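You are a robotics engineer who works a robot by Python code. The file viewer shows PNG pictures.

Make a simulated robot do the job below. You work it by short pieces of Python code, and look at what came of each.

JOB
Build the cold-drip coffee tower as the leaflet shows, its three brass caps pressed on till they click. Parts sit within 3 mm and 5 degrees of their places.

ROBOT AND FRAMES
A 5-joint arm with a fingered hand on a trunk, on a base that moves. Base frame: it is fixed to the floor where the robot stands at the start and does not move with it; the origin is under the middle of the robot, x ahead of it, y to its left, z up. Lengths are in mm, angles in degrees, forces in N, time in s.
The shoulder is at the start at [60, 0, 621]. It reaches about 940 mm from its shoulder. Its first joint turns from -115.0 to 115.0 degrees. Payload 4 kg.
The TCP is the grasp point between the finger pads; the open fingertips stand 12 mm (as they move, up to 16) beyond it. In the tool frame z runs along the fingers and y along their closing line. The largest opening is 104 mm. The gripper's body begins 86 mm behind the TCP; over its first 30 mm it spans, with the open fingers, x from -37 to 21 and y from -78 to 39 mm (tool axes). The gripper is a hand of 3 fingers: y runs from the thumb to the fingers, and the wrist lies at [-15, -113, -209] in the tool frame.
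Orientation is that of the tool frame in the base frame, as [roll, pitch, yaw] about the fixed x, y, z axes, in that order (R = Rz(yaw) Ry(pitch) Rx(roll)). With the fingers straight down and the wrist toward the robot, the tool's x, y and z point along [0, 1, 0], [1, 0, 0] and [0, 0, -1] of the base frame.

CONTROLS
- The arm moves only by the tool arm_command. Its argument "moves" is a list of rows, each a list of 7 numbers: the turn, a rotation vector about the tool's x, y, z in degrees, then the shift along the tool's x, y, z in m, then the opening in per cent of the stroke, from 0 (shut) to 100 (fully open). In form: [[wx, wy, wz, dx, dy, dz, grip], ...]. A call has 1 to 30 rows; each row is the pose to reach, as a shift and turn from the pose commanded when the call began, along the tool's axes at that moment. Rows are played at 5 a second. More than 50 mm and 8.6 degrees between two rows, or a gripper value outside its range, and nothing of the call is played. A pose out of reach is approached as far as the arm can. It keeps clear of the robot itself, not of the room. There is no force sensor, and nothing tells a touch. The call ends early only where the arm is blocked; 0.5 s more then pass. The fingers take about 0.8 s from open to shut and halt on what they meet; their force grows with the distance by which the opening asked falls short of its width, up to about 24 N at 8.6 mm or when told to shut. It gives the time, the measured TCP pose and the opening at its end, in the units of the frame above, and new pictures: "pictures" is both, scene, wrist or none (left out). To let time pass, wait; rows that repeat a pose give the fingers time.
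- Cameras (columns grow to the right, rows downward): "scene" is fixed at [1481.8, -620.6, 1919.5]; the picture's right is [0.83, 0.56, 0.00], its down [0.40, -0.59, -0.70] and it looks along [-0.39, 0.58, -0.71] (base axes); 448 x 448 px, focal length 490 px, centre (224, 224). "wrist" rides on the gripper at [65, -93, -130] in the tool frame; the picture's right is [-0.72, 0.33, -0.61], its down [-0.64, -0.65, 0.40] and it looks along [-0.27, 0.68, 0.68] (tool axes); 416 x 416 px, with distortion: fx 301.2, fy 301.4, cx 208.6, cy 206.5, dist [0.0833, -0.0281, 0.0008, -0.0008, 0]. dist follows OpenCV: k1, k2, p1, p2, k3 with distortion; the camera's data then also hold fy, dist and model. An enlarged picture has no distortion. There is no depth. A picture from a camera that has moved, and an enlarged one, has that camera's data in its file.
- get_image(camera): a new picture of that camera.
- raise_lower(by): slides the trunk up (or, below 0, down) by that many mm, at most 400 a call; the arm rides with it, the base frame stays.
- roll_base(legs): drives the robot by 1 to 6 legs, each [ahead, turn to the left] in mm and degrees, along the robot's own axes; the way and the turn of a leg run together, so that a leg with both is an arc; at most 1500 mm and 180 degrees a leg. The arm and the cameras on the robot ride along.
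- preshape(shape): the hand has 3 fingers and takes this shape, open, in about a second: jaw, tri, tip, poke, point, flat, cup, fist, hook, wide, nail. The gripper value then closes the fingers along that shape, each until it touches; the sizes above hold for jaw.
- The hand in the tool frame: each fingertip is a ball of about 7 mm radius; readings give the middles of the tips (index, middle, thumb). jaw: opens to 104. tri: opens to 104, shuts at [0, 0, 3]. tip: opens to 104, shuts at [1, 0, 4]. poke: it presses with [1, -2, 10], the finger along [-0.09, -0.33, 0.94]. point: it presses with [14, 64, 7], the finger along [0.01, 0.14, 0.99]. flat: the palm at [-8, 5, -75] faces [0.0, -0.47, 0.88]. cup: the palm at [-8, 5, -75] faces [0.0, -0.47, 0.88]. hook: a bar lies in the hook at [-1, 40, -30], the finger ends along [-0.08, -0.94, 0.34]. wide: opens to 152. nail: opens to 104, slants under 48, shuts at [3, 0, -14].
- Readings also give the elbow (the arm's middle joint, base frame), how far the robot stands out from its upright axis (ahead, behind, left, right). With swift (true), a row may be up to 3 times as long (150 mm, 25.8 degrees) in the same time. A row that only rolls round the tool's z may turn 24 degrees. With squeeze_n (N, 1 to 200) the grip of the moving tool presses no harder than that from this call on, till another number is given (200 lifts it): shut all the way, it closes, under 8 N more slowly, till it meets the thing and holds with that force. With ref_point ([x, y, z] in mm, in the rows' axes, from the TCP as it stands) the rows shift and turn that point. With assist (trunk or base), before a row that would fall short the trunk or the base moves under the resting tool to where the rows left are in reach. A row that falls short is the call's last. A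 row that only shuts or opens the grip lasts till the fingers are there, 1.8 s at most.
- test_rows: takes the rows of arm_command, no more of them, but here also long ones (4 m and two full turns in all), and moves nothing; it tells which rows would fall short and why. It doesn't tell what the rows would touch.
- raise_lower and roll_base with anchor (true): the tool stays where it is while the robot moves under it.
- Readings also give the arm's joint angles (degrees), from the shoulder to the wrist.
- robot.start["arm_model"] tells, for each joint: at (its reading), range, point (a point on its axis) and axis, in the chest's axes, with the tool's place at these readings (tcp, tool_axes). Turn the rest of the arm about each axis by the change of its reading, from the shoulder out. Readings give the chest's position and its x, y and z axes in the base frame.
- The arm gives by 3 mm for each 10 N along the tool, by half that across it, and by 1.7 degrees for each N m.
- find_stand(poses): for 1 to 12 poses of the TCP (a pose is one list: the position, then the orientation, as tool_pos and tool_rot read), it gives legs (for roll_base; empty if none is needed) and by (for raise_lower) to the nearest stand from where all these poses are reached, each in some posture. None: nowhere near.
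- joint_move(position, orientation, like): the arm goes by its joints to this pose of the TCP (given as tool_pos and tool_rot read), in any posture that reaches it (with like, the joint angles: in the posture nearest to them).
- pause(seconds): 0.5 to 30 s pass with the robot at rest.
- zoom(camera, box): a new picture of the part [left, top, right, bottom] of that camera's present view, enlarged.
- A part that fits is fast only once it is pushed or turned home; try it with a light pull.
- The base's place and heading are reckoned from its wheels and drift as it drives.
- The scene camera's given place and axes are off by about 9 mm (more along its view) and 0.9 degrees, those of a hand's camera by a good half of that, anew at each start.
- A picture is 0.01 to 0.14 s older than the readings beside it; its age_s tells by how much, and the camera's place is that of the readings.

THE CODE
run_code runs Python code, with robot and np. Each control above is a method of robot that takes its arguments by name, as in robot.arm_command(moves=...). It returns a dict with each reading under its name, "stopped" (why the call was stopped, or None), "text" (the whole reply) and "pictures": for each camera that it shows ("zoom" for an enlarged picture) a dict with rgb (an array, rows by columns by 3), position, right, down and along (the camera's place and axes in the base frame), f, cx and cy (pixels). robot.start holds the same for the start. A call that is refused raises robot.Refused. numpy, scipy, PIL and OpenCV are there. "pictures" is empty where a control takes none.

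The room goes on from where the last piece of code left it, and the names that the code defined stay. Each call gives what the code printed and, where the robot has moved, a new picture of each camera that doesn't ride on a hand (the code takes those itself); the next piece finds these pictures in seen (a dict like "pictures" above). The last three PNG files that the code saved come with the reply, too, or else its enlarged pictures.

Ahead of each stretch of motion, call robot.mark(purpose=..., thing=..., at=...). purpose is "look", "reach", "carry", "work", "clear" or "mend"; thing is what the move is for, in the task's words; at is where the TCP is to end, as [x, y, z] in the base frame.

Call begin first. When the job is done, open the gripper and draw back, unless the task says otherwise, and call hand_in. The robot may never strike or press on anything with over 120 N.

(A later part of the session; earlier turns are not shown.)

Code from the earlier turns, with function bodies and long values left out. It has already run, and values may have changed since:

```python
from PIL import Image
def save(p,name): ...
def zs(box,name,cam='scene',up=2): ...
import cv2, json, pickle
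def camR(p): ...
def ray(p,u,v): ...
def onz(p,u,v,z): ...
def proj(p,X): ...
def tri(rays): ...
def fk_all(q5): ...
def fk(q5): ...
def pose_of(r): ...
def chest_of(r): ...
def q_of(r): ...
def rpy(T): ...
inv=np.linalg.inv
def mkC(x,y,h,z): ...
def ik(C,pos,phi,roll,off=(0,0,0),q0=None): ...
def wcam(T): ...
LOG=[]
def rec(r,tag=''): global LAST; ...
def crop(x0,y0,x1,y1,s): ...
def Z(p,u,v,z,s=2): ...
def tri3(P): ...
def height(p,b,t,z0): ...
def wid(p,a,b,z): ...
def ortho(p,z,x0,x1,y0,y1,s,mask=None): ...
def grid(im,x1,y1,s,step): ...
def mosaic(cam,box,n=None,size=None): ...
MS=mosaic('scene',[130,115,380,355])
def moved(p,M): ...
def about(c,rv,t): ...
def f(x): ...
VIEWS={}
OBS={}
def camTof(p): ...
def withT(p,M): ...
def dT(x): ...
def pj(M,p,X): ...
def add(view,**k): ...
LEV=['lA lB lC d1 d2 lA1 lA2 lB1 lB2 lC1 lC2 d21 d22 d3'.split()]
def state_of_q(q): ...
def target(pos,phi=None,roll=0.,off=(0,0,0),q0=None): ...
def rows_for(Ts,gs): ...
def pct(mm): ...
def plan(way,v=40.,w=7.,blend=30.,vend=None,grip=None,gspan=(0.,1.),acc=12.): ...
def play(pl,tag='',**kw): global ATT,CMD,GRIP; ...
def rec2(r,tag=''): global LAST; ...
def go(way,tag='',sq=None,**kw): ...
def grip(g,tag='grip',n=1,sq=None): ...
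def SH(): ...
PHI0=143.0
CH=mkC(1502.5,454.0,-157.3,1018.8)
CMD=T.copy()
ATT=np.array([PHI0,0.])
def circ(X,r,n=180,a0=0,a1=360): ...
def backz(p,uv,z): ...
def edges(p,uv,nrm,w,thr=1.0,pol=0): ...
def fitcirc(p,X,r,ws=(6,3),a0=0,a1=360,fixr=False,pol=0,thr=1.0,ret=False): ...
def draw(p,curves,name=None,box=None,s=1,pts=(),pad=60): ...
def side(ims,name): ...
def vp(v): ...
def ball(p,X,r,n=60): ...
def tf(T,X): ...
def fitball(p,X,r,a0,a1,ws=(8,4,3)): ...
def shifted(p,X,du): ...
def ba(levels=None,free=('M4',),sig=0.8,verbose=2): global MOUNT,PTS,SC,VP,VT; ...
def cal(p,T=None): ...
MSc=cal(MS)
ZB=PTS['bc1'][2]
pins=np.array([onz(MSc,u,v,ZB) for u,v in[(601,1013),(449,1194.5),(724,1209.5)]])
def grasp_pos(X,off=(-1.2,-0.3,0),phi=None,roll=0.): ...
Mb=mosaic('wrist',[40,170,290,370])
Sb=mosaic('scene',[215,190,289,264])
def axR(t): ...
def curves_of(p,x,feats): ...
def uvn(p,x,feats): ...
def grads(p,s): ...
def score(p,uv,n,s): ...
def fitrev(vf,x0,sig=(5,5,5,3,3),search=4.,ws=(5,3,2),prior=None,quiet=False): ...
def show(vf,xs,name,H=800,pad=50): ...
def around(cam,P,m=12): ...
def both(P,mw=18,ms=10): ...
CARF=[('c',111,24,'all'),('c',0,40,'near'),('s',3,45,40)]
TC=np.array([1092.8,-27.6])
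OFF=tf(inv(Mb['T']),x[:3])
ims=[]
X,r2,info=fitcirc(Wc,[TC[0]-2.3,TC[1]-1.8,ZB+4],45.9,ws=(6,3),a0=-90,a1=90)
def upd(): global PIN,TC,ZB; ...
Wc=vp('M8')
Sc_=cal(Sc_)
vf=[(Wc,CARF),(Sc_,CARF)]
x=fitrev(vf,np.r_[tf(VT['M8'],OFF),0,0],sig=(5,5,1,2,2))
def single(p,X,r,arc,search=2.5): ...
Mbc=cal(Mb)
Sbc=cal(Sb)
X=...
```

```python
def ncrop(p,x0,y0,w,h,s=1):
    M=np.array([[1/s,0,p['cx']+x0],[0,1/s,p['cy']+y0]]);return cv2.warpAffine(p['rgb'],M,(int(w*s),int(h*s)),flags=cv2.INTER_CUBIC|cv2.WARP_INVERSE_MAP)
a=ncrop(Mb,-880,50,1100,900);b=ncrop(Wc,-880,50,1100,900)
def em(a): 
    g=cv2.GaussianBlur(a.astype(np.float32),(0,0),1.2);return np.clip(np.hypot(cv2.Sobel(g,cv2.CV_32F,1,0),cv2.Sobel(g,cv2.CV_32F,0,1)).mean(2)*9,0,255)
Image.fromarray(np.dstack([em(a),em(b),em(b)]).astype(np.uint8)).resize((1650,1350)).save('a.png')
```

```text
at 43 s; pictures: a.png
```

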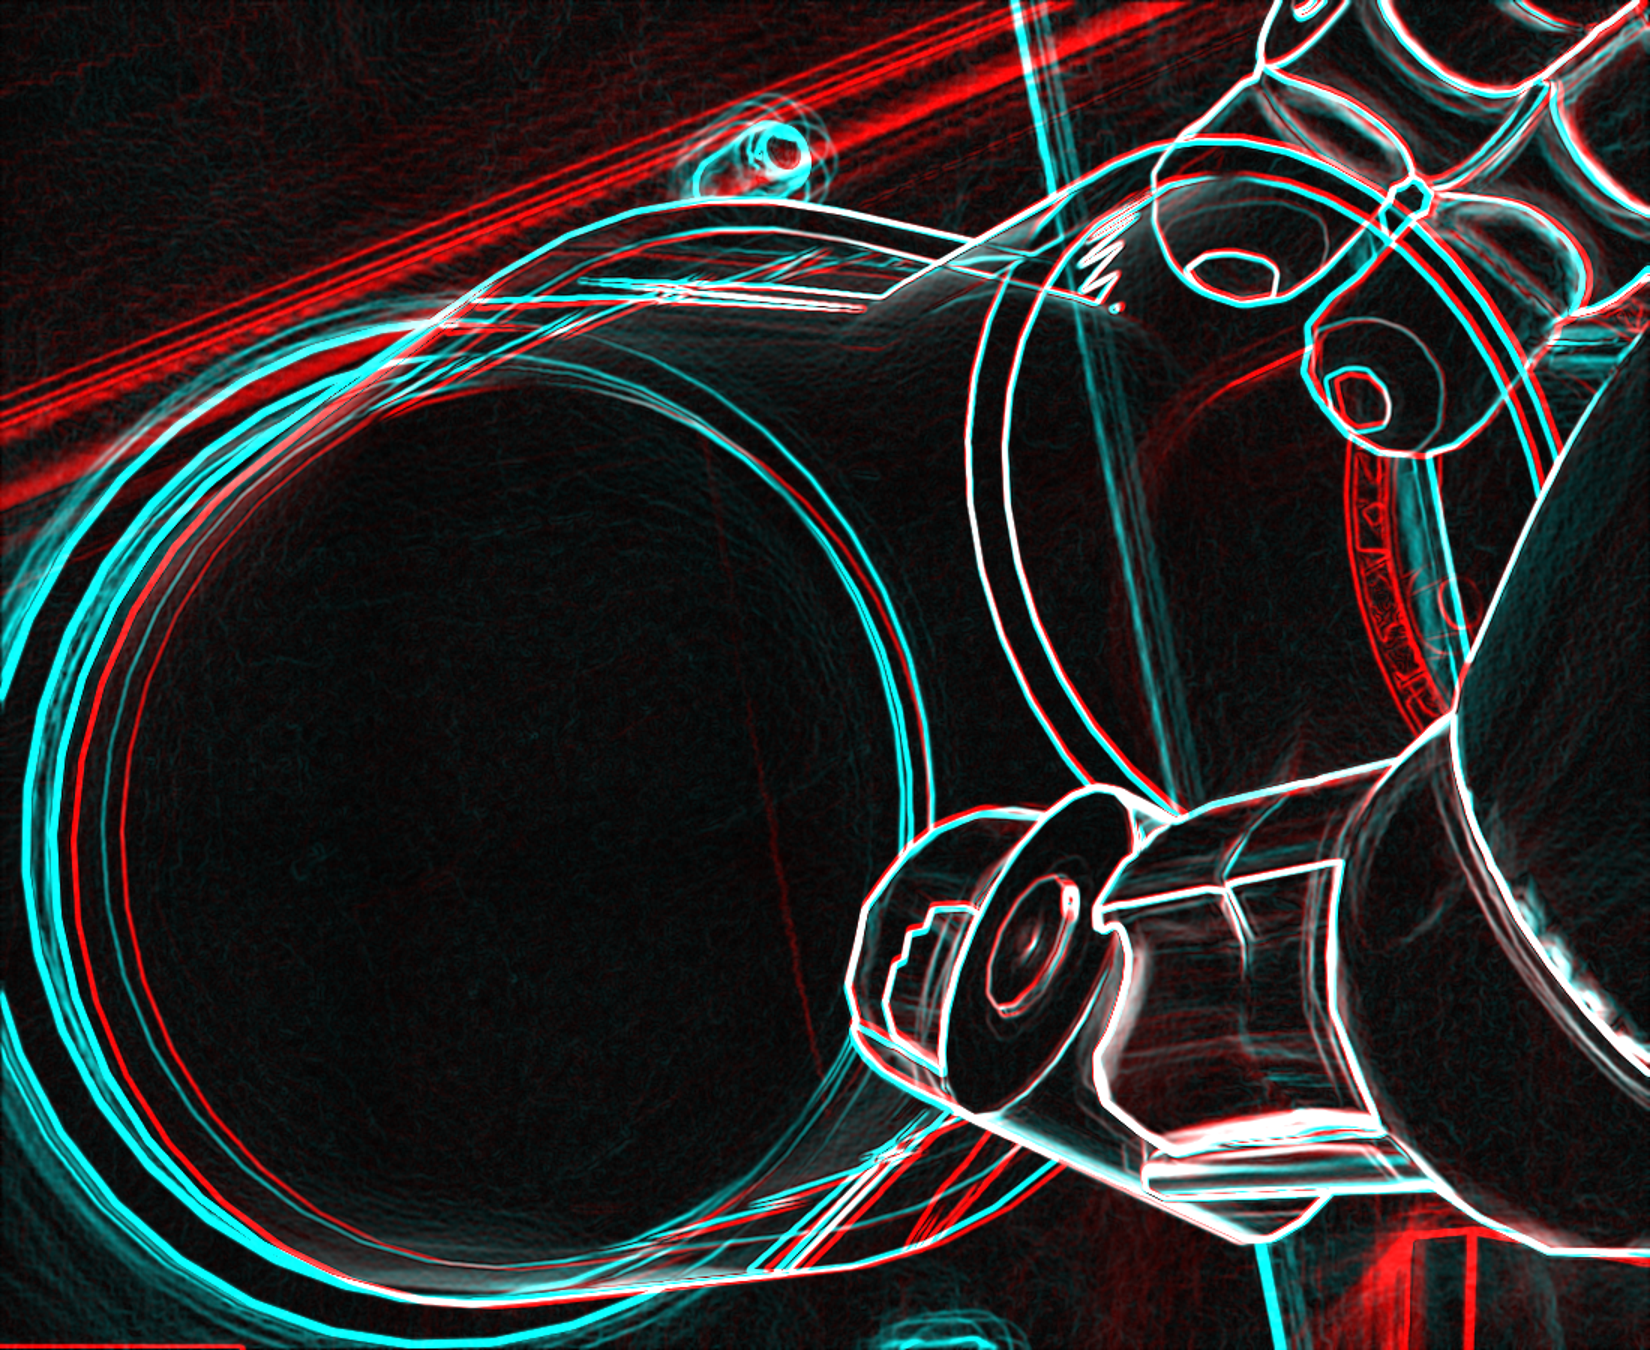

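```python
P0=CMD[:3,3].copy();d=np.array([-4.3,-2.7,0])
go([P0+d+[0,0,-6],P0+d+[0,0,-17.3]],'set',v=6,blend=3,vend=3)
Wd_,Sd=both([circ([*TC,ZB],80),circ([*TC,ZB+111],26)],8,6)
vf=[(Wd_,CARF),(Sd,CARF)];x=fitrev(vf,[*TC,ZB,0,0],sig=(5,5,1,2,2));print(np.r_[TC,ZB]-x[:3])
EXTRA=[circ(X,2.5) for X in PIN.values()]
show(vf,x,'a.png')
```

```text
set t 43.7 cmd [1087.95  -33.12  924.25] err [ 1.25 -1.48  1.05] rerr [ 0.09 -0.06  0.02] gap 34.9 q [-28.2  22.9 103.9  16.2   0.3] chest [1503.3, 453.7, 1018.8] 
fit [1091.74  -30.24  823.97    0.18    0.36] ['99/232', '137/232']
[0.86 1.07 0.07]
at 44 s; pictures: scene, a.png
```

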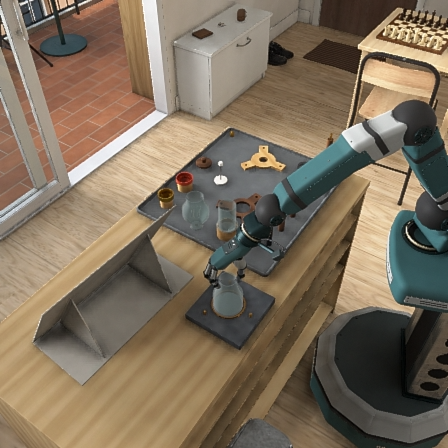

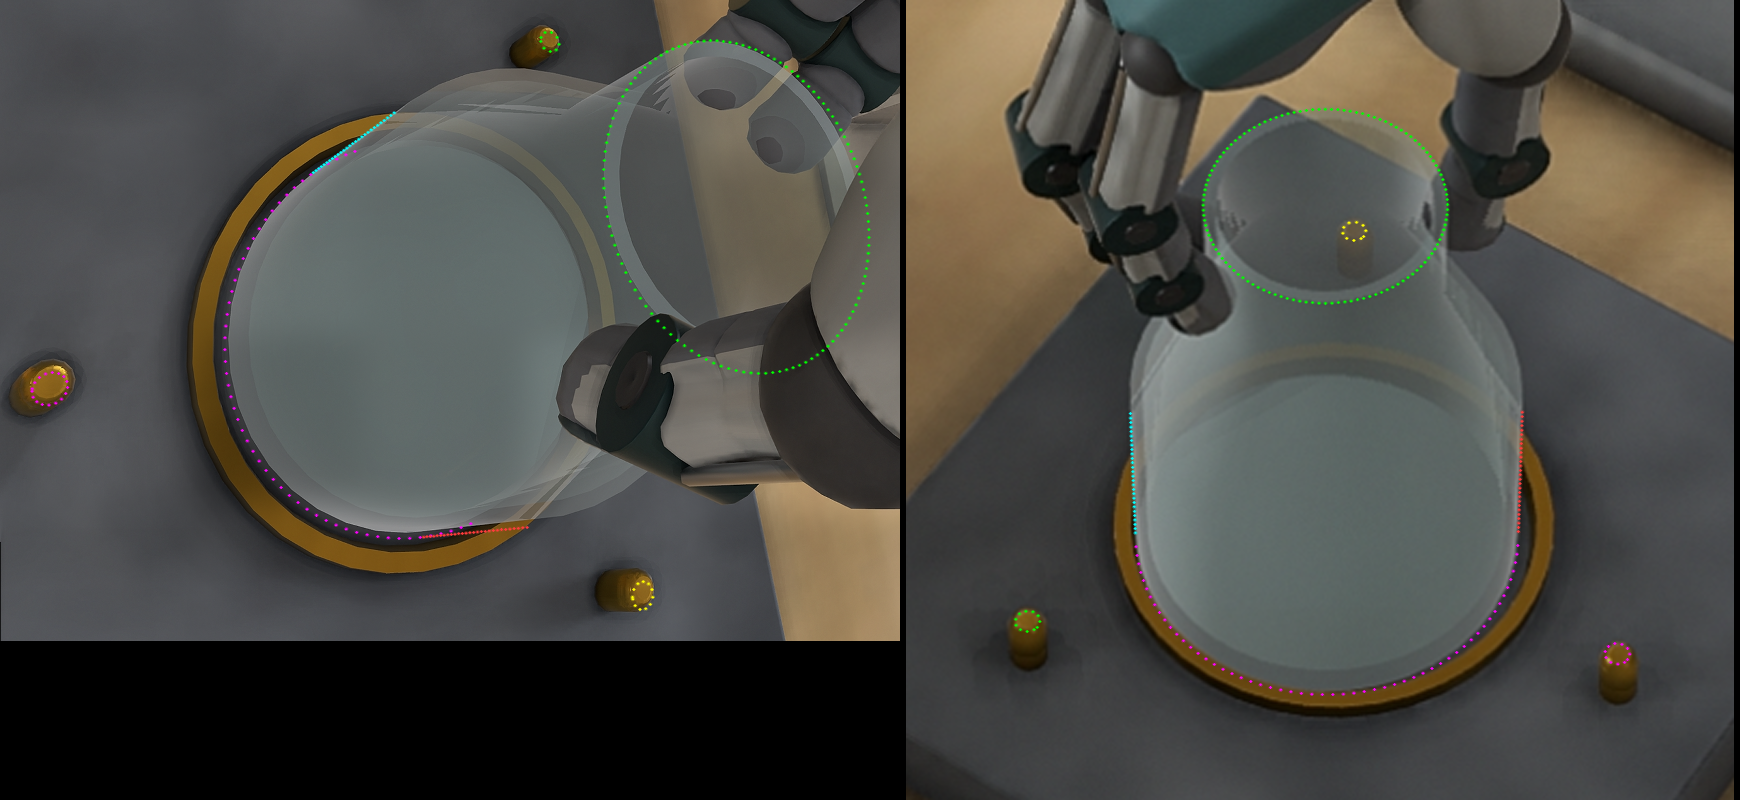

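```python
EXTRA=[]
for p in(Wd_,Sd):
    a=single(p,[*TC,ZB+4],45.7,'near');b=single(p,[TC[0]-1.5,TC[1]-1.5,ZB],40,(-75,75),search=1.2);c=single(p,[TC[0]-1,TC[1]-1,ZB+111],24,'all')
    print(p['cam'],a,b,c,'\n',b[0]-a[0],c[0]-a[0])
print(LOG[-1][1]['tool_pos'],LOG[-2][1]['tool_pos'])
for l in LOG[-5:]:
    r_=l[1];Tm=CH@fk(q_of(r_));print(l[0],Tm[:3,3]-l[2][:3,3],q_of(r_),ik(CH,l[2][:3,3],PHI0,0)[0])
```

```text
wrist (array([1092.98,  -30.12,  828.04]), np.float64(45.53495438609918), '178/180') (array([1091.5 ,  -30.85,  824.04]), np.float64(39.63398684420779), '177/180') (array([1093.35,  -30.47,  935.04]), np.float64(23.938855063707962), '66/180') 
 [-1.48 -0.73 -4.  ] [  0.37  -0.34 107.  ]
scene (array([1093.02,  -29.42,  828.04]), np.float64(45.828032556687766), '180/180') (array([1091.49,  -29.83,  824.04]), np.float64(39.89175372963885), '180/180') (array([1092.33,  -30.53,  935.04]), np.float64(23.935472079634373), '151/180') 
 [-1.52 -0.41 -4.  ] [ -0.68  -1.11 107.  ]
[1089.2, -34.6, 925.3] [1092.9, -30.1, 941.6]
above carafe [-0.45  0.85  0.7 ] [ -6.6  -0.1 109.6  33.6  -0.1] [ -6.7   -0.12 109.77  33.35   0.  ]
down [-0.61  0.35 -0.28] [ -7.8  12.8 122.    8.1   0. ] [ -7.87  12.75 121.97   8.28   0.  ]
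grip [-0.61  0.35 -0.28] [ -7.8  12.8 122.    8.1   0. ] [ -7.87  12.75 121.97   8.28   0.  ]
carry [1.36 0.4  0.16] [-28.3  20.7 104.2  18.1   0.3] [-28.24  20.89 103.94  18.17   0.  ]
set [ 1.27 -0.69  1.03] [-28.2  22.9 103.9  16.2   0.3] [-28.08  23.03 103.89  16.09   0.  ]
at 44 s; pictures: none, as the robot has not moved
```

```python
robot.mark(purpose='clear',thing='carafe',at=list(CMD[:3,3]+[0,0,60]))
grip(pct(70),'open')
GOFF=(-1.0,-3.0,0)
G=grasp_pos(PTS['red']-[0,0,2.5],GOFF);print(PTS['red'],G)
robot.mark(purpose='reach',thing='red funnel',at=list(G))
P0=CMD[:3,3].copy()
go([P0+[0,0,75],[940,170,1010],G+[0,0,110],G],'to funnel',v=45,blend=[45,80,60],grip=pct(78),gspan=(.2,.6),vend=5)
FUN=[('c',0,28,'all'),('c',-12,28,'near')]
Wv,Sv=both([circ(PTS['red'],50),circ(PTS['red']-[0,0,45],28)])
vf=[(Wv,FUN),(Sv,FUN)];x=fitrev(vf,[*PTS['red'],0,0],sig=(5,5,3,.01,.01));print(tf(inv(Wv['T']),x[:3]))
show(vf,x,'a.png',pad=150)
Sx=around('scene',[circ([*TC,ZB],80),circ([*TC,ZB+111],26)],6);xc=fitrev([(Sx,CARF)],[*TC,ZB,0,0],sig=(5,5,.01,1,1));print(xc[:2]-TC)
```

```text
open t 45.1 cmd [1087.95  -33.12  924.25] err [-0.05 -1.48 -1.25] rerr [ 0.03 -0.14  0.02] gap 71.4 q [-28.2  23.  103.9  16.1   0.3] chest [1503.2, 453.7, 1018.8] 
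tips [[5.7, 41.7, 3.8], [-10.9, 42.0, 3.1], [-0.3, -43.8, 3.1]]
[683.51 284.09 854.5 ] [680.72 282.6  852.  ]
to funnel t 49.4 cmd [680.72 282.6  852.  ] err [ 0.18 -0.2  -0.8 ] rerr [-0.07 -0.12  0.06] gap 78.3 q [12.8 63.1 45.6 34.4  0.1] chest [1503.2, 453.8, 1018.8] 
fit [685.79 285.32 854.14   0.     0.  ] ['77/176', '27/176']
[-2.04 -5.32 -2.94]
fit [1091.4   -29.24  824.04    0.45    0.65] ['166/232']
[-1.19 -0.07]
at 49 s; pictures: scene, a.png
```

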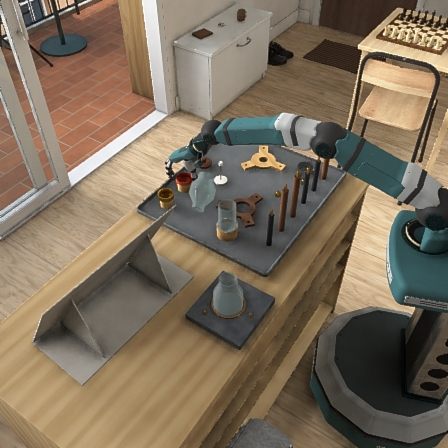

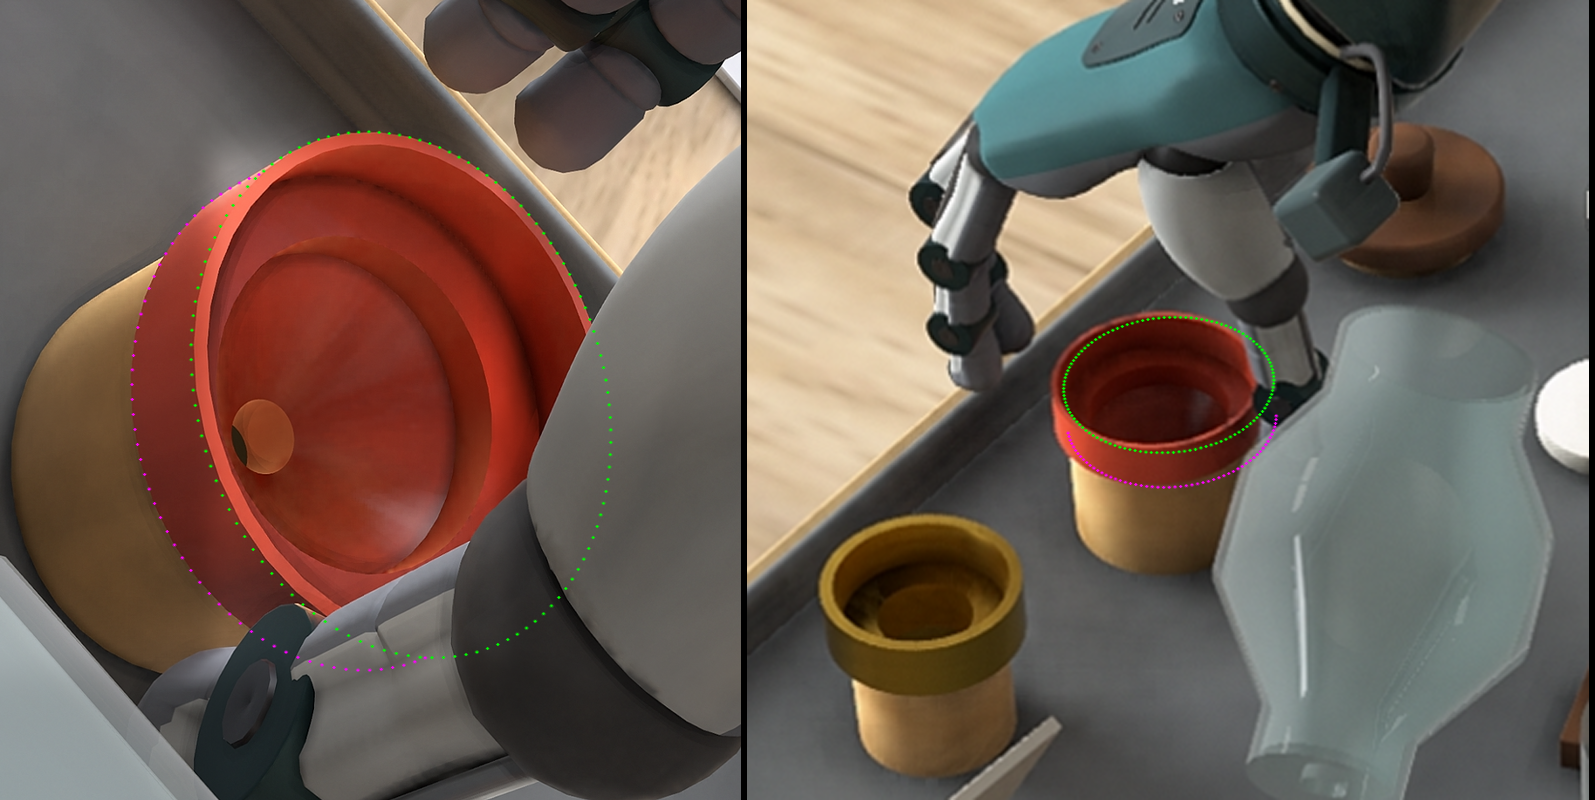

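```python
A1=mosaic('scene',[150,110,290,260]);save(A1,'a.png')
Wn=robot.get_image(camera='wrist')['pictures']['wrist'];Image.fromarray(Wn['rgb']).resize((1248,1248),Image.LANCZOS).save('b.png')
CMDs,ATTs=CMD.copy(),ATT.copy()
CMD=LOG[-2][2].copy()
pl=plan([P0+[0,0,75],[940,170,1010],G+[0,0,110],G],v=45,blend=[45,80,60],grip=pct(78),gspan=(.2,.6),vend=5);CMD=CMDs
for x_,T in zip(pl[2],pl[0]): print(x_[:3],(T@MOUNT)[:3,3])
```

```text
[1087.95  -33.12  936.47] [1199.13   -3.79 1072.23]
[1087.85  -32.98  959.48] [1199.03   -3.68 1095.23]
[1080.45  -22.82  989.93] [1192.22    4.16 1125.69]
[1057.21    9.09 1001.48] [1170.53   28.54 1137.24]
[1032.11   43.54 1003.31] [1146.56   54.56 1139.06]
[1007.02   78.   1005.13] [1121.97   80.38 1140.88]
[ 981.82  112.38 1006.9 ] [1096.62  106.07 1142.66]
[ 953.45  144.19 1007.01] [1067.48  129.44 1142.76]
[ 920.78  171.44 1004.55] [1033.55  149.03 1140.3 ]
[884.6  193.4  999.56] [ 995.89  164.55 1135.32]
[846.24 210.72 992.64] [ 956.05  176.66 1128.4 ]
[807.66 227.47 985.5 ] [ 915.93  188.81 1121.26]
[769.08 244.23 978.36] [ 875.79  201.45 1114.12]
[730.52 260.97 971.09] [ 835.68  214.5  1106.84]
[696.26 275.85 951.86] [ 800.05  226.41 1087.62]
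[681.41 282.3  914.74] [ 784.63  231.66 1050.49]
[680.72 282.6  883.06] [ 783.91  231.9  1018.82]
[680.72 282.6  862.14] [783.91 231.9  997.9 ]
[680.72 282.6  852.  ] [783.91 231.9  987.76]
at 49 s; pictures: a.png, b.png
```

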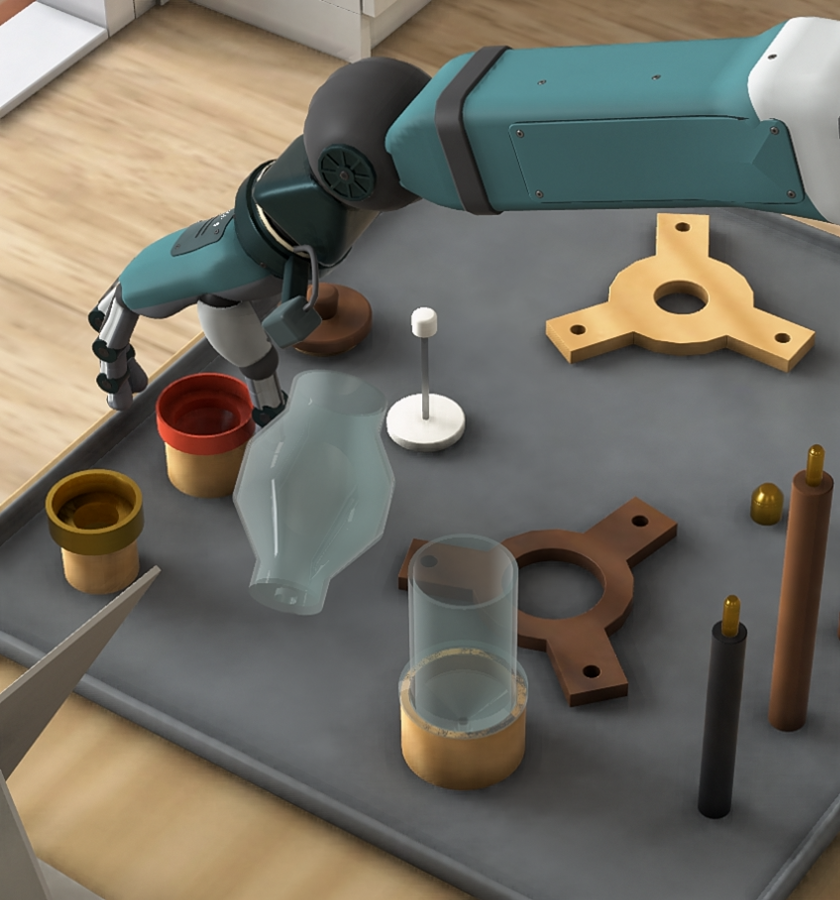

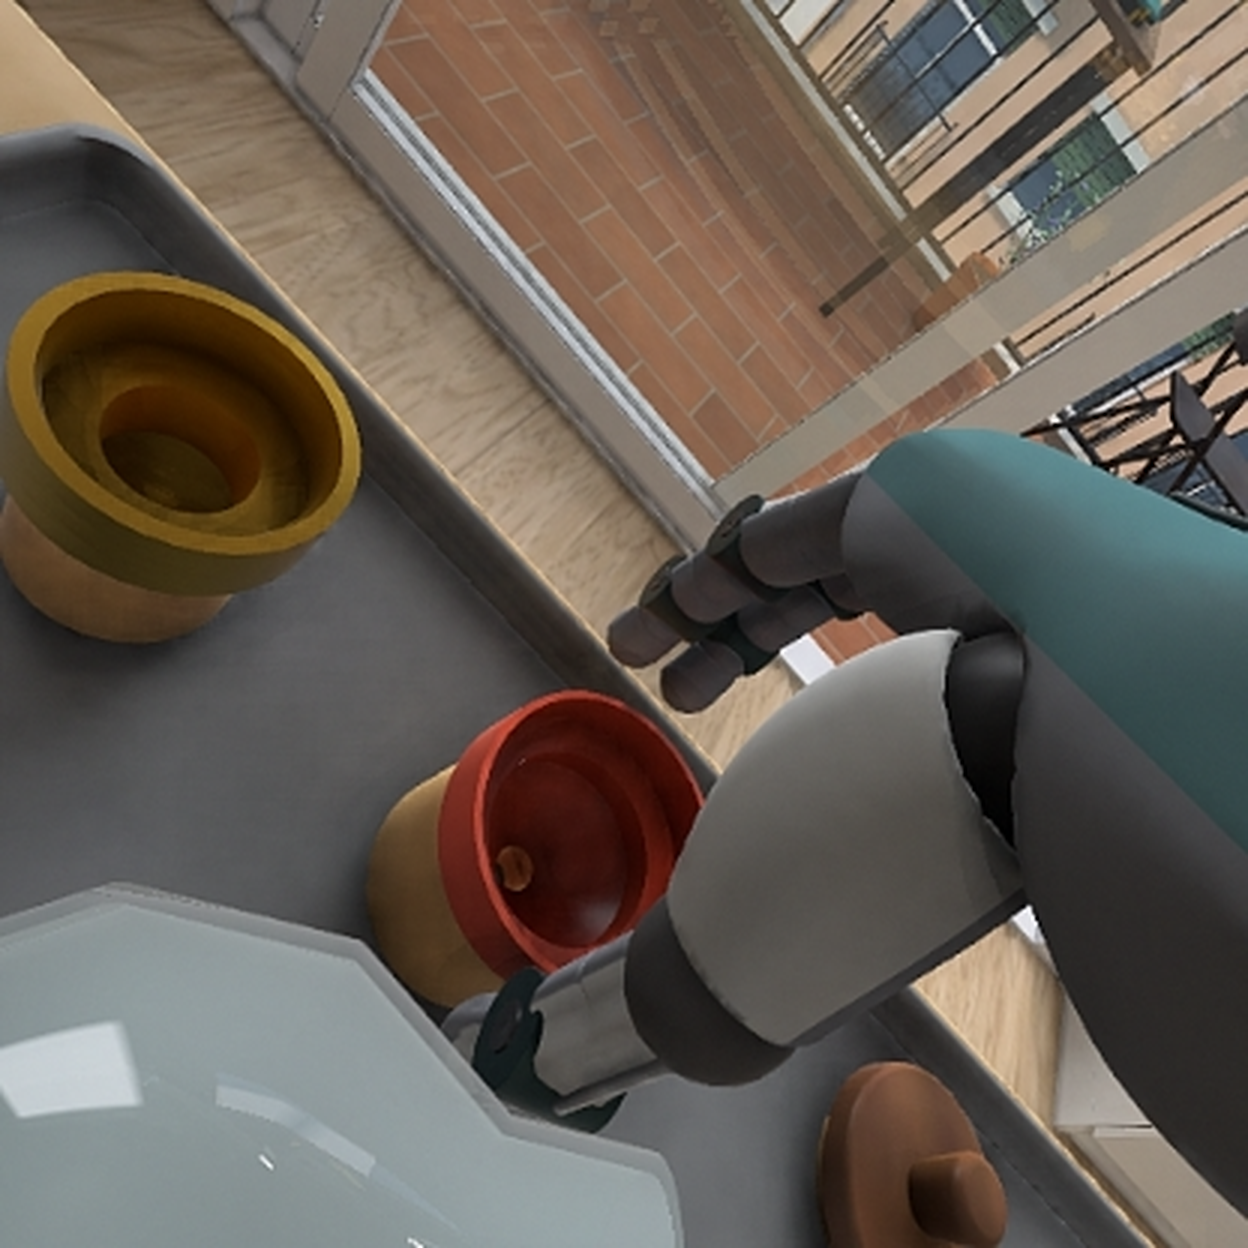

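```python
MS2=mosaic('scene',[130,115,380,355])
a=MS['rgb'];b=MS2['rgb']
Image.fromarray(np.dstack([em(a)*.6,em(b)*.6,em(b)*.6]).astype(np.uint8)).save('a.png')
print(LAST['text'])
```

```text
time_s: 49.4
tool_pos: [680.9, 282.4, 851.2]
tool_rot: [-179.9, -0.1, -80.1]
finger_gap: 78.3
shape: jaw
fingertips: [[5.9, 45.6, 3.7], [-11.3, 46.2, 4.4], [-0.1, -46.0, 3.6]]
joint angles: [12.8, 63.1, 0.0, 45.6, 0.0, 34.4, 0.1]
elbow: [1131.4, 374.7, 1139.7]
joints allow a turn about the tool's z of: [0.0, 0.0]
trunk travel left (down, up): [-532.0, 458.0]
robot x, y, heading: [1501.3, 454.4, -157.4]
stands out: [895.0, 286.0, 326.0, 326.0]
chest position: [1503.2, 453.8, 1018.8]
chest axes: [[-0.9221, -0.387, 0.0], [0.387, -0.9221, 0.0], [0.0, 0.0, 1.0]]
at 49 s; pictures: a.png
```

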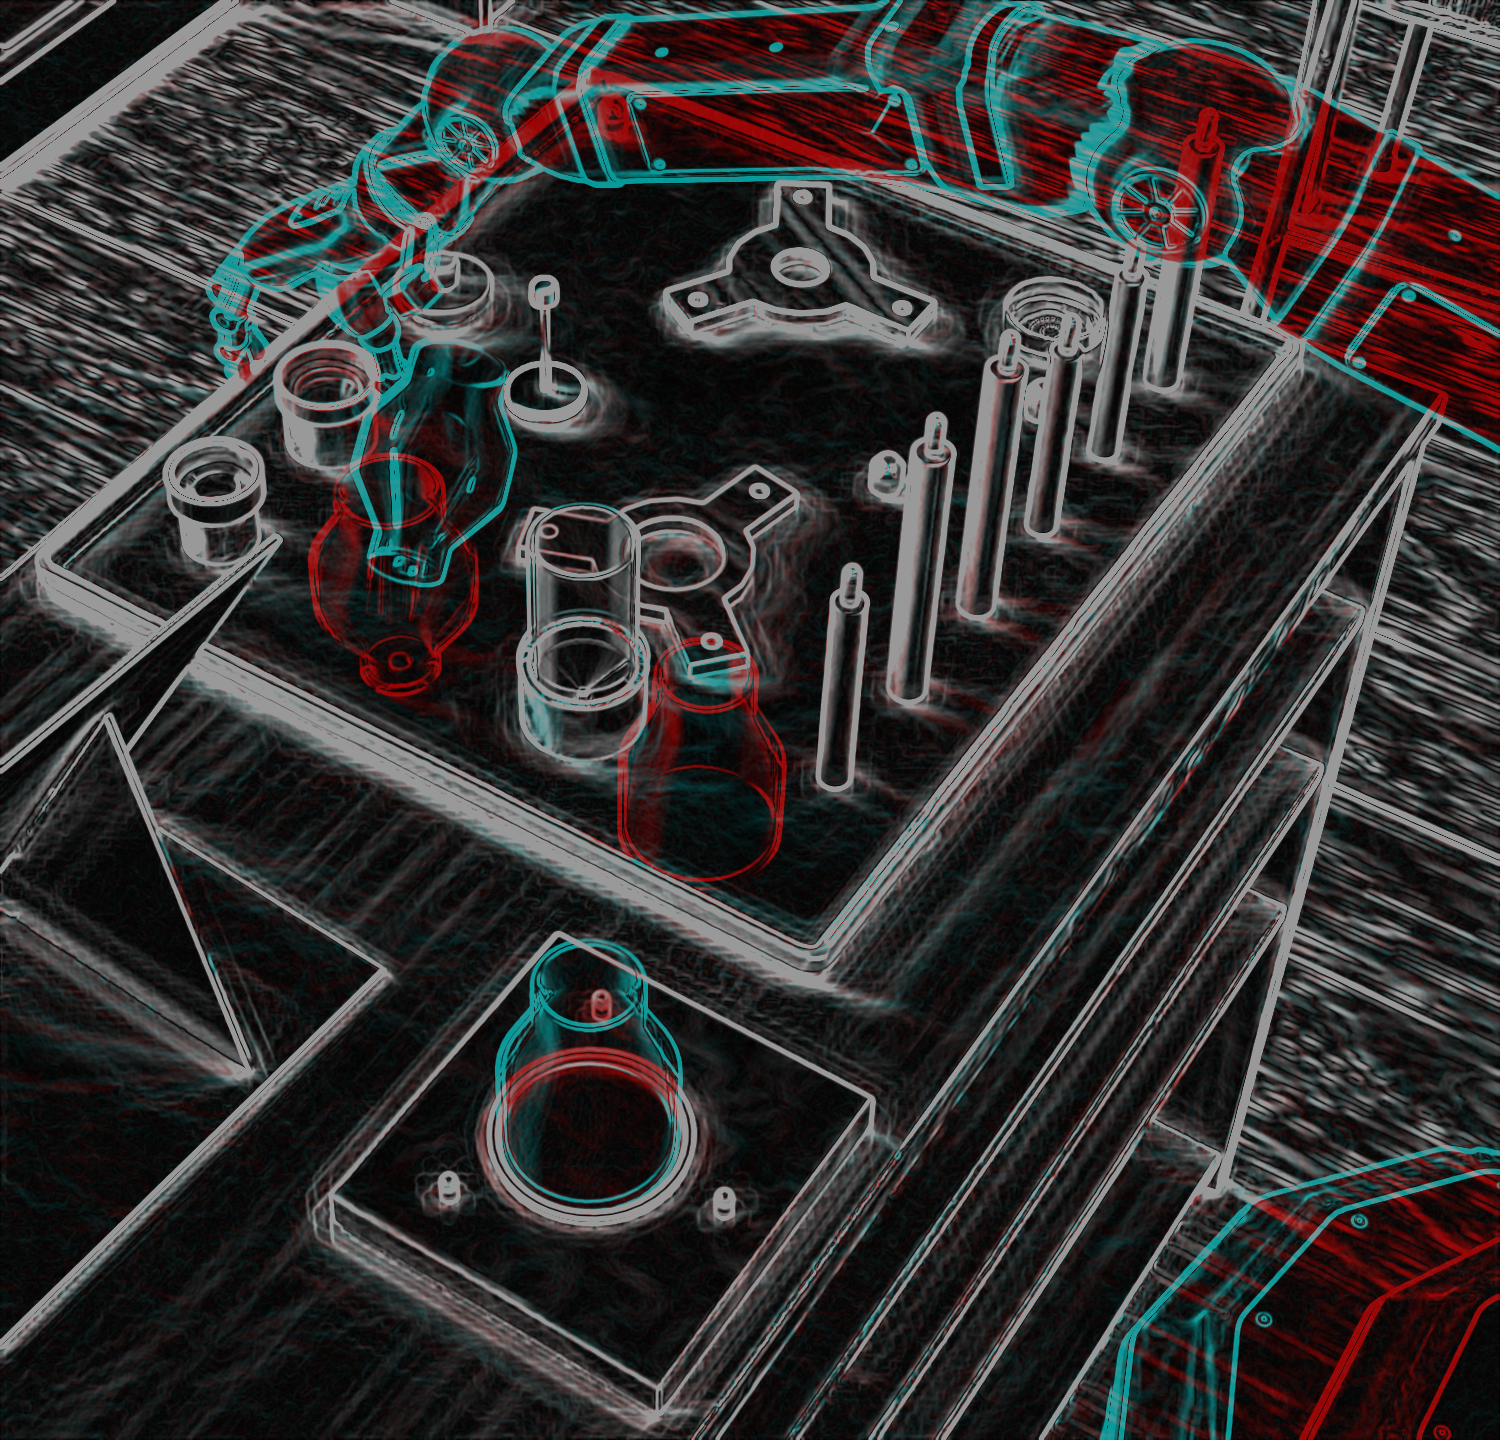

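```python
MSc=cal(MS);M5c=vp('M5')
def outline(p,O,a,prof,n=48):
    a=a/np.linalg.norm(a);e1=np.cross(a,[0.1,0.2,1]);e1/=np.linalg.norm(e1);e2=np.cross(a,e1);t=np.linspace(0,2*np.pi,n)[:,None]
    return [O+a*h+r*(np.cos(t)*e1+np.sin(t)*e2) for h,r in prof]
ZT=806.3
BULB=[(0,20),(16,20),(52,42),(78,42),(104,27),(126,27)]
O=np.r_[PTS['bulb'][:2],ZT];print(PTS['bulb'])
side([draw(p,outline(p,O,np.array([0,0,1.]),BULB,120),s=s_,pad=25) for p,s_ in((MSc,3.2),(M5c,2.2))],'a.png')
A1c=cal(A1);Wb=cal(mosaic('wrist',[0,280,240,416]))
F=onz(A1c,287,597,ZT+18.5);o,d=ray(A1c,340,398);t=np.linspace(1300,1700,4000);Pm=o+t[:,None]*d;k=np.argsort(np.abs(np.linalg.norm(Pm-F,axis=1)-126))[:6];print(F,Pm[k])
Mo=min(Pm[k],key=lambda P:abs(P[2]-872));print(Mo,(Mo-F)/126)
side([draw(p,outline(p,F,Mo-F,BULB,120),s=s_,pad=25) for p,s_ in((A1c,2.8),(Wb,.8))],'b.png')
```

```text
[828.58 164.81 932.28]
[795.94 212.24 824.8 ] [[749.35 321.65 866.5 ]
 [808.89 249.29 944.51]
 [808.94 249.23 944.57]
 [749.4  321.59 866.56]
 [749.3  321.71 866.44]
 [808.85 249.35 944.45]]
[749.4  321.59 866.56] [-0.37  0.87  0.33]
at 49 s; pictures: a.png, b.png
```

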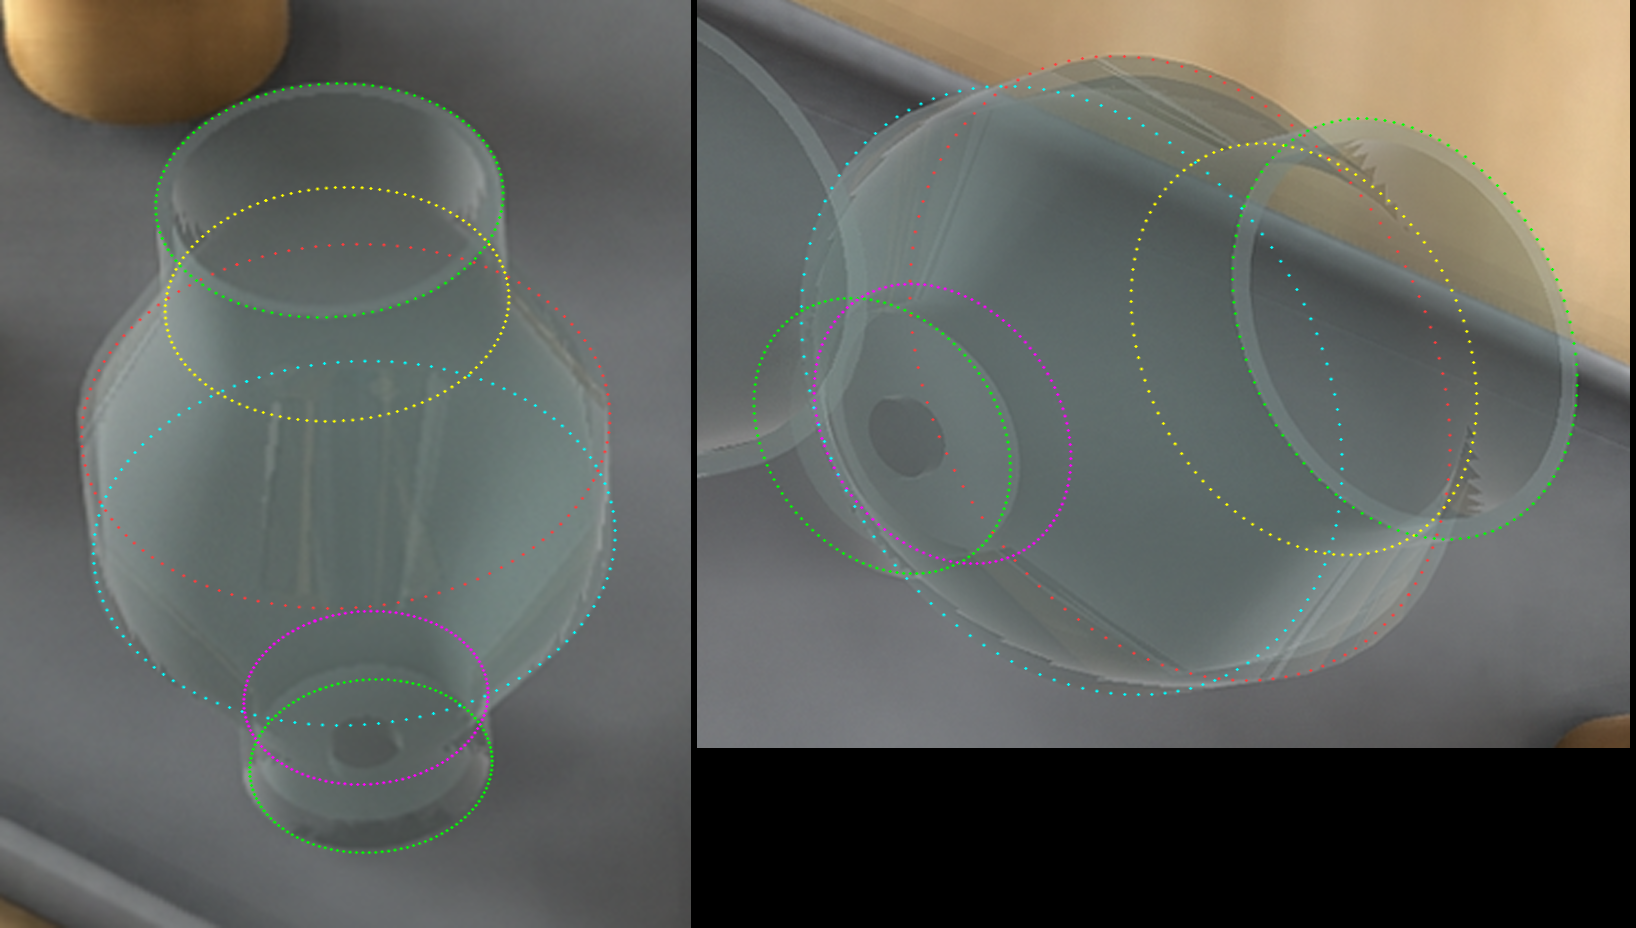

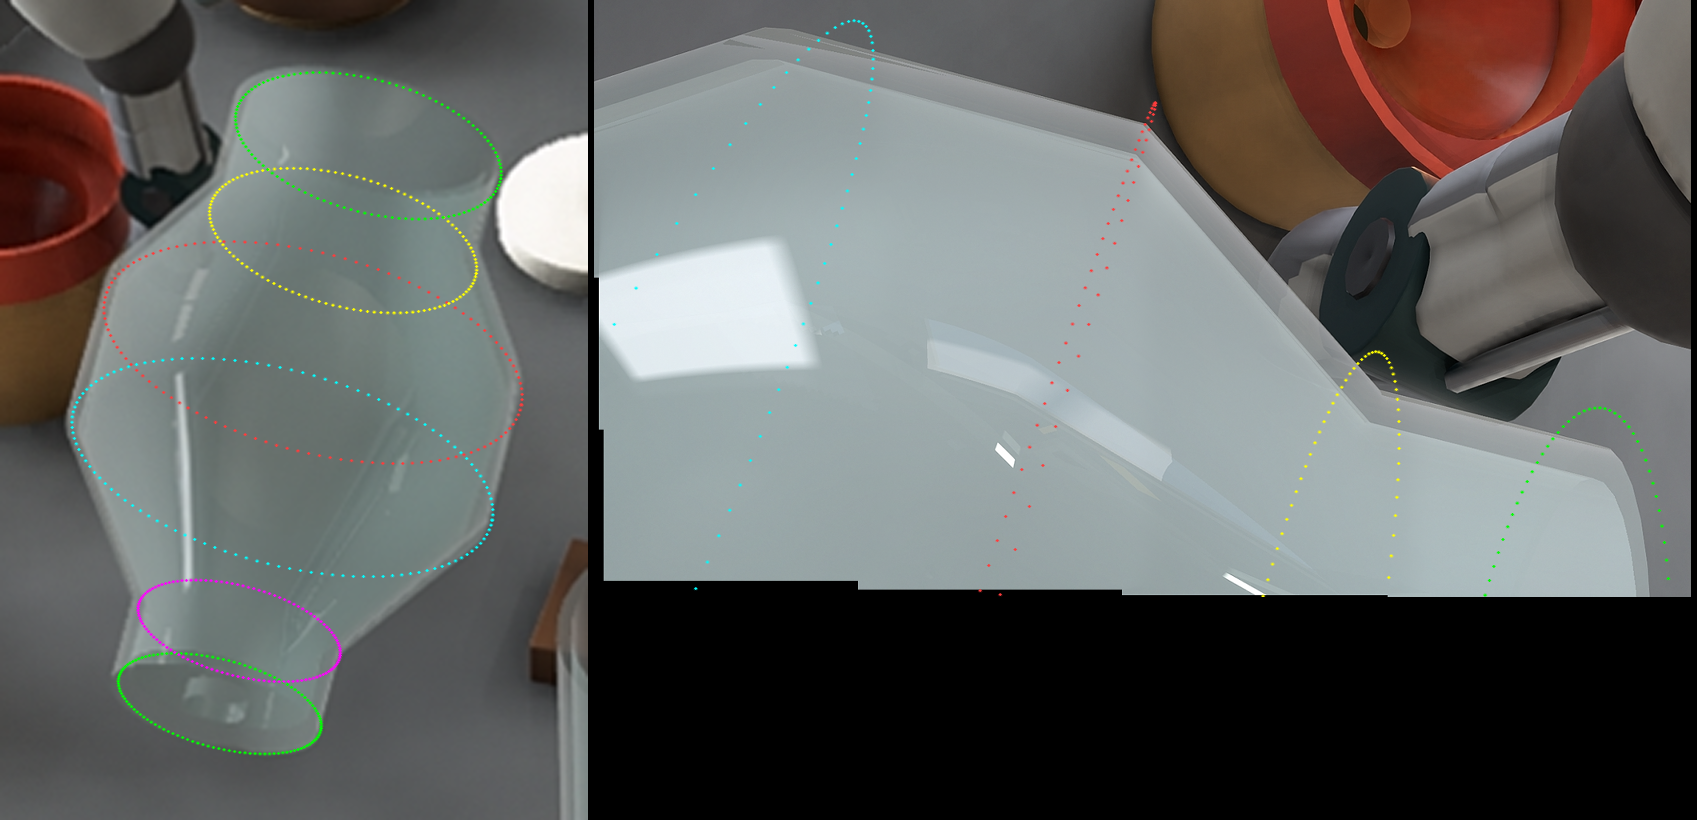

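```python
M9=mosaic('wrist',[0,80,260,350]);p=cal(M9);S9=cal(MS2)
a=single(p,PTS['brass']+[3,1,0],26,'all',4);b=single(p,[685.8,285.3,854.5],28,(-30,200),3);c=single(S9,[682.5,284,854.5],28,'all');d=single(S9,PTS['brass'],26,'all')
print(a,b,c,d,PTS['brass'])
side([draw(p,[circ(a[0],a[1]),circ(b[0],b[1])],s=.7),draw(S9,[circ(c[0],c[1]),circ(d[0],d[1])],s=2.5)],'a.png')
t9=tf(M9['T'],LAST['fingertips'])
ims=[]
for i,du,a0,a1 in((0,(-3,0),20,170),):
    X,cc=fitball(S9,shifted(S9,t9[i],du),7,a0,a1,ws=(4,3));ims.append(draw(S9,[ball(S9,X,7)]+[ball(S9,t,7) for t in t9],s=5,pad=30));print(cc-proj(S9,t9[i])[0])
side(ims,'b.png')
```

```text
(array([690.38, 186.3 , 857.39]), np.float64(25.817594869568786), '62/180') (array([685.51, 285.17, 854.5 ]), np.float64(27.922205123564506), '66/180') (array([681.28, 285.56, 854.5 ]), np.float64(27.364543407976395), '123/180') (array([686.49, 184.56, 857.39]), np.float64(26.067198774123955), '180/180') [687.1  184.3  857.39]
[-5.5 -0.2]
at 49 s; pictures: a.png, b.png
```

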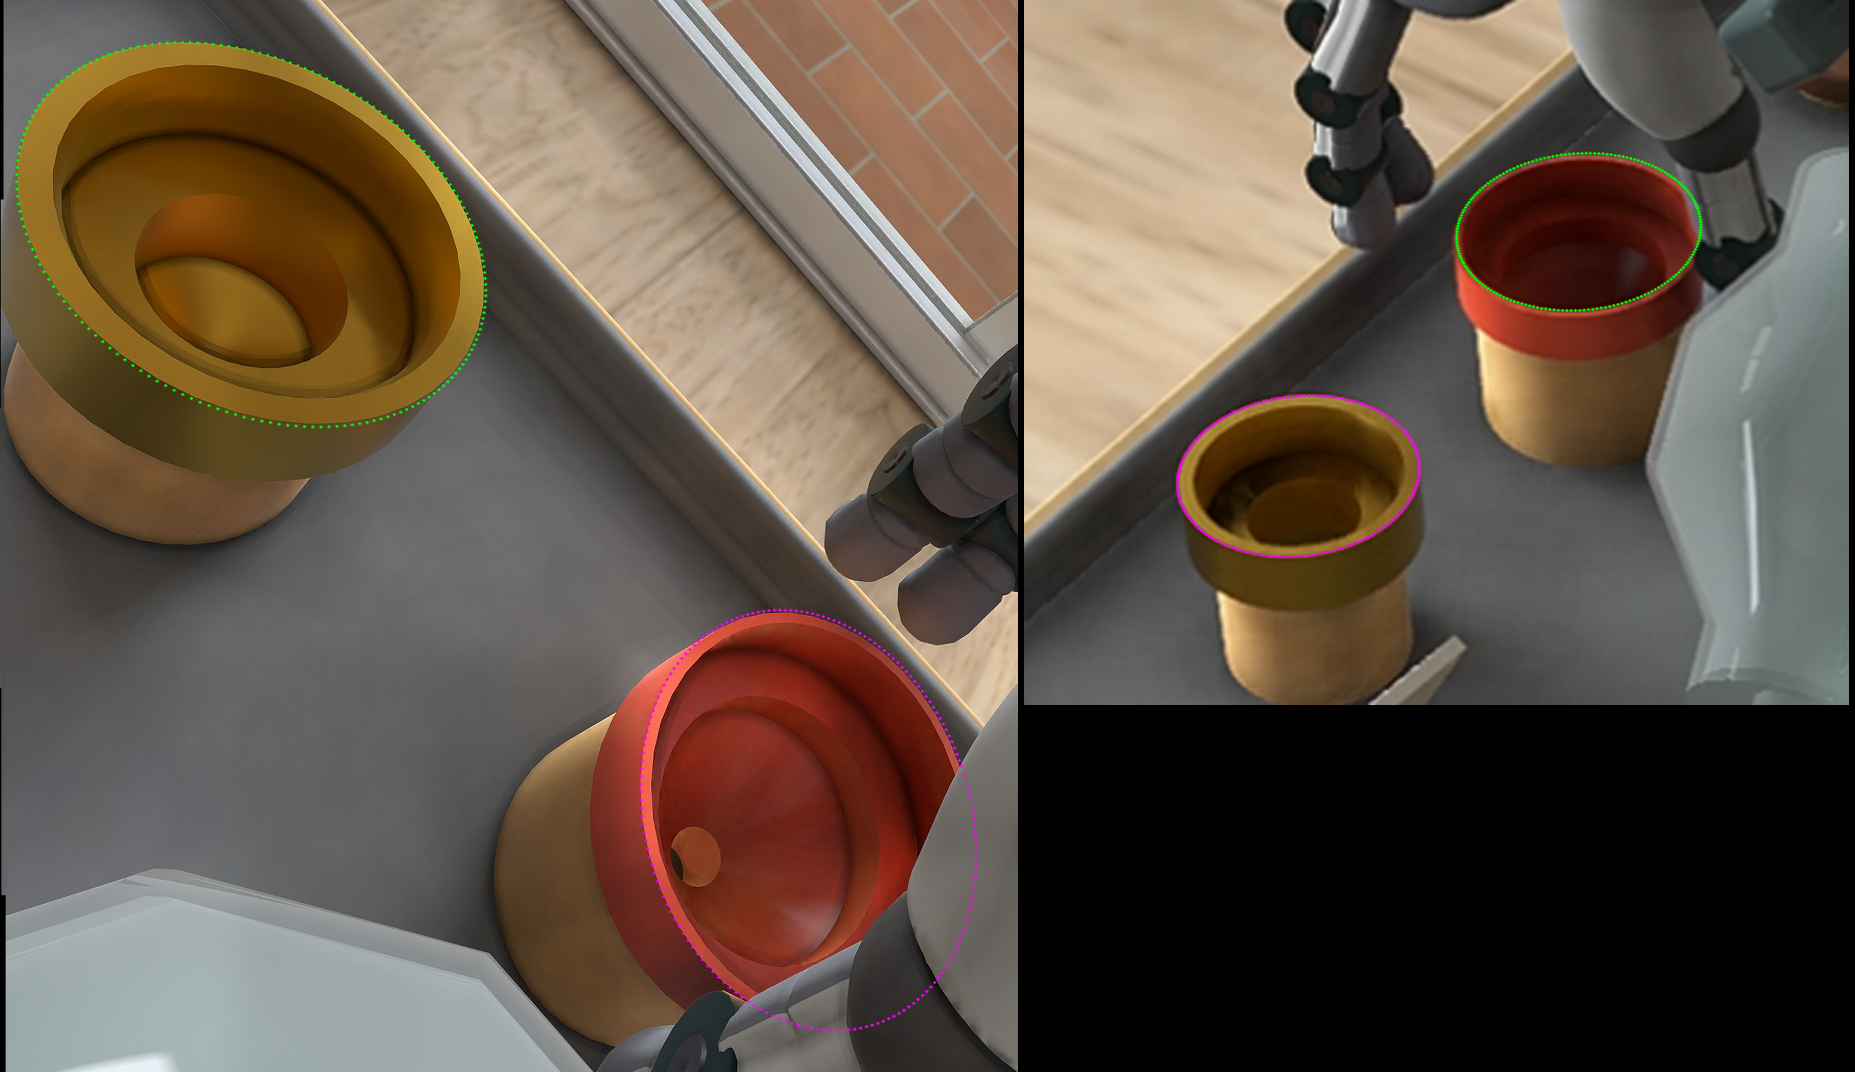

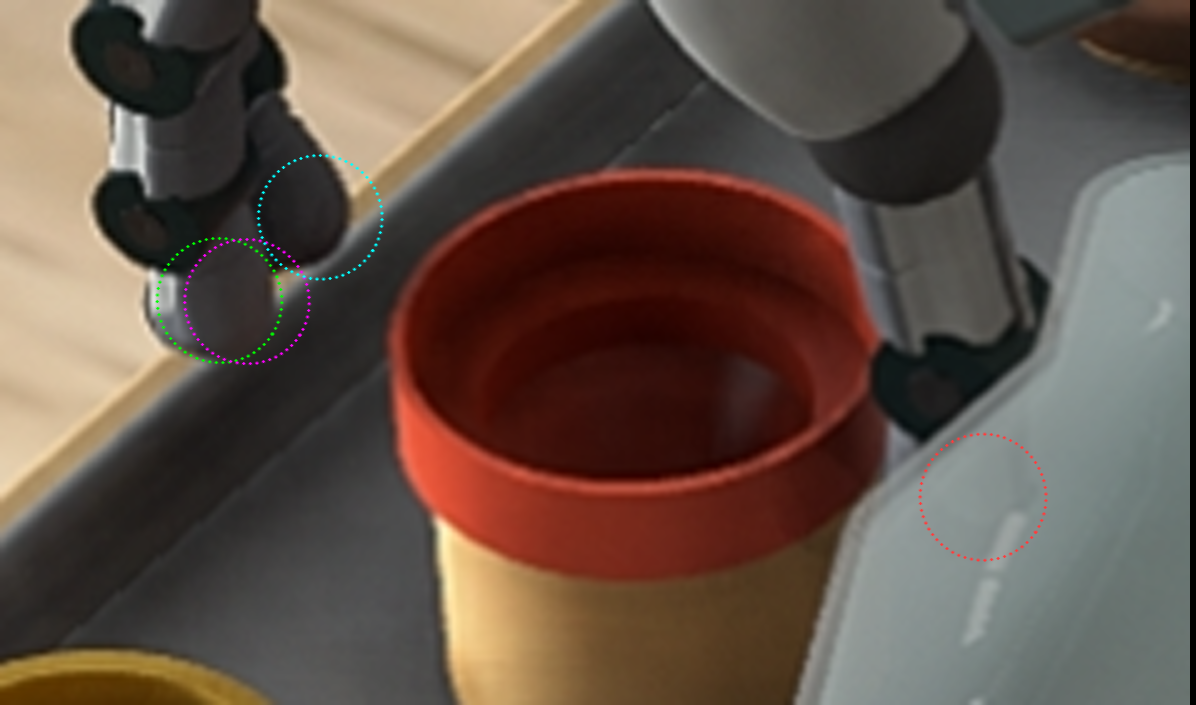

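```python
p=cal(M9)
VAL=[('c',0,26,'all'),('c',0,22,'all')]
print(fitcirc(S9,d[0],22,ws=(3,2)))
xa=fitrev([(p,VAL)],[690.4,186.3,857.4,0,0],sig=(5,5,5,3,3),search=0,ws=(10,6,3,2))
FUN2=[('c',0,28,(-30,200)),('c',-12,28,(-60,50))]
xb=fitrev([(p,FUN2)],[685.5,285.2,854.5,0,0],sig=(5,5,5,3,3),search=0,ws=(10,6,3,2))
side([draw(p,curves_of(p,xa,VAL),s=1.1),draw(p,curves_of(p,xb,FUN2),s=1.1)],'a.png')
xc=fitrev([(S9,[('c',0,28,'all'),('c',-12,28,'near')])],[681.5,285,854.5,0,0],sig=(5,5,.01,3,3),search=2,ws=(3,2))
xd=fitrev([(S9,VAL)],[686.5,184.5,857.4,0,0],sig=(5,5,.01,3,3),search=1,ws=(3,2))
```

```text
(array([686.58, 184.54, 857.39]), np.float64(22.68415930601455), '156/180')
fit [689.69 185.8  855.9   -0.47   0.92] ['100/240']
fit [686.76 284.65 856.05   0.11  -1.71] ['56/112']
fit [682.97 283.49 854.5   -0.97  -0.63] ['112/176']
fit [686.54 184.49 857.4    0.17   0.59] ['137/240']
at 49 s; pictures: a.png
```

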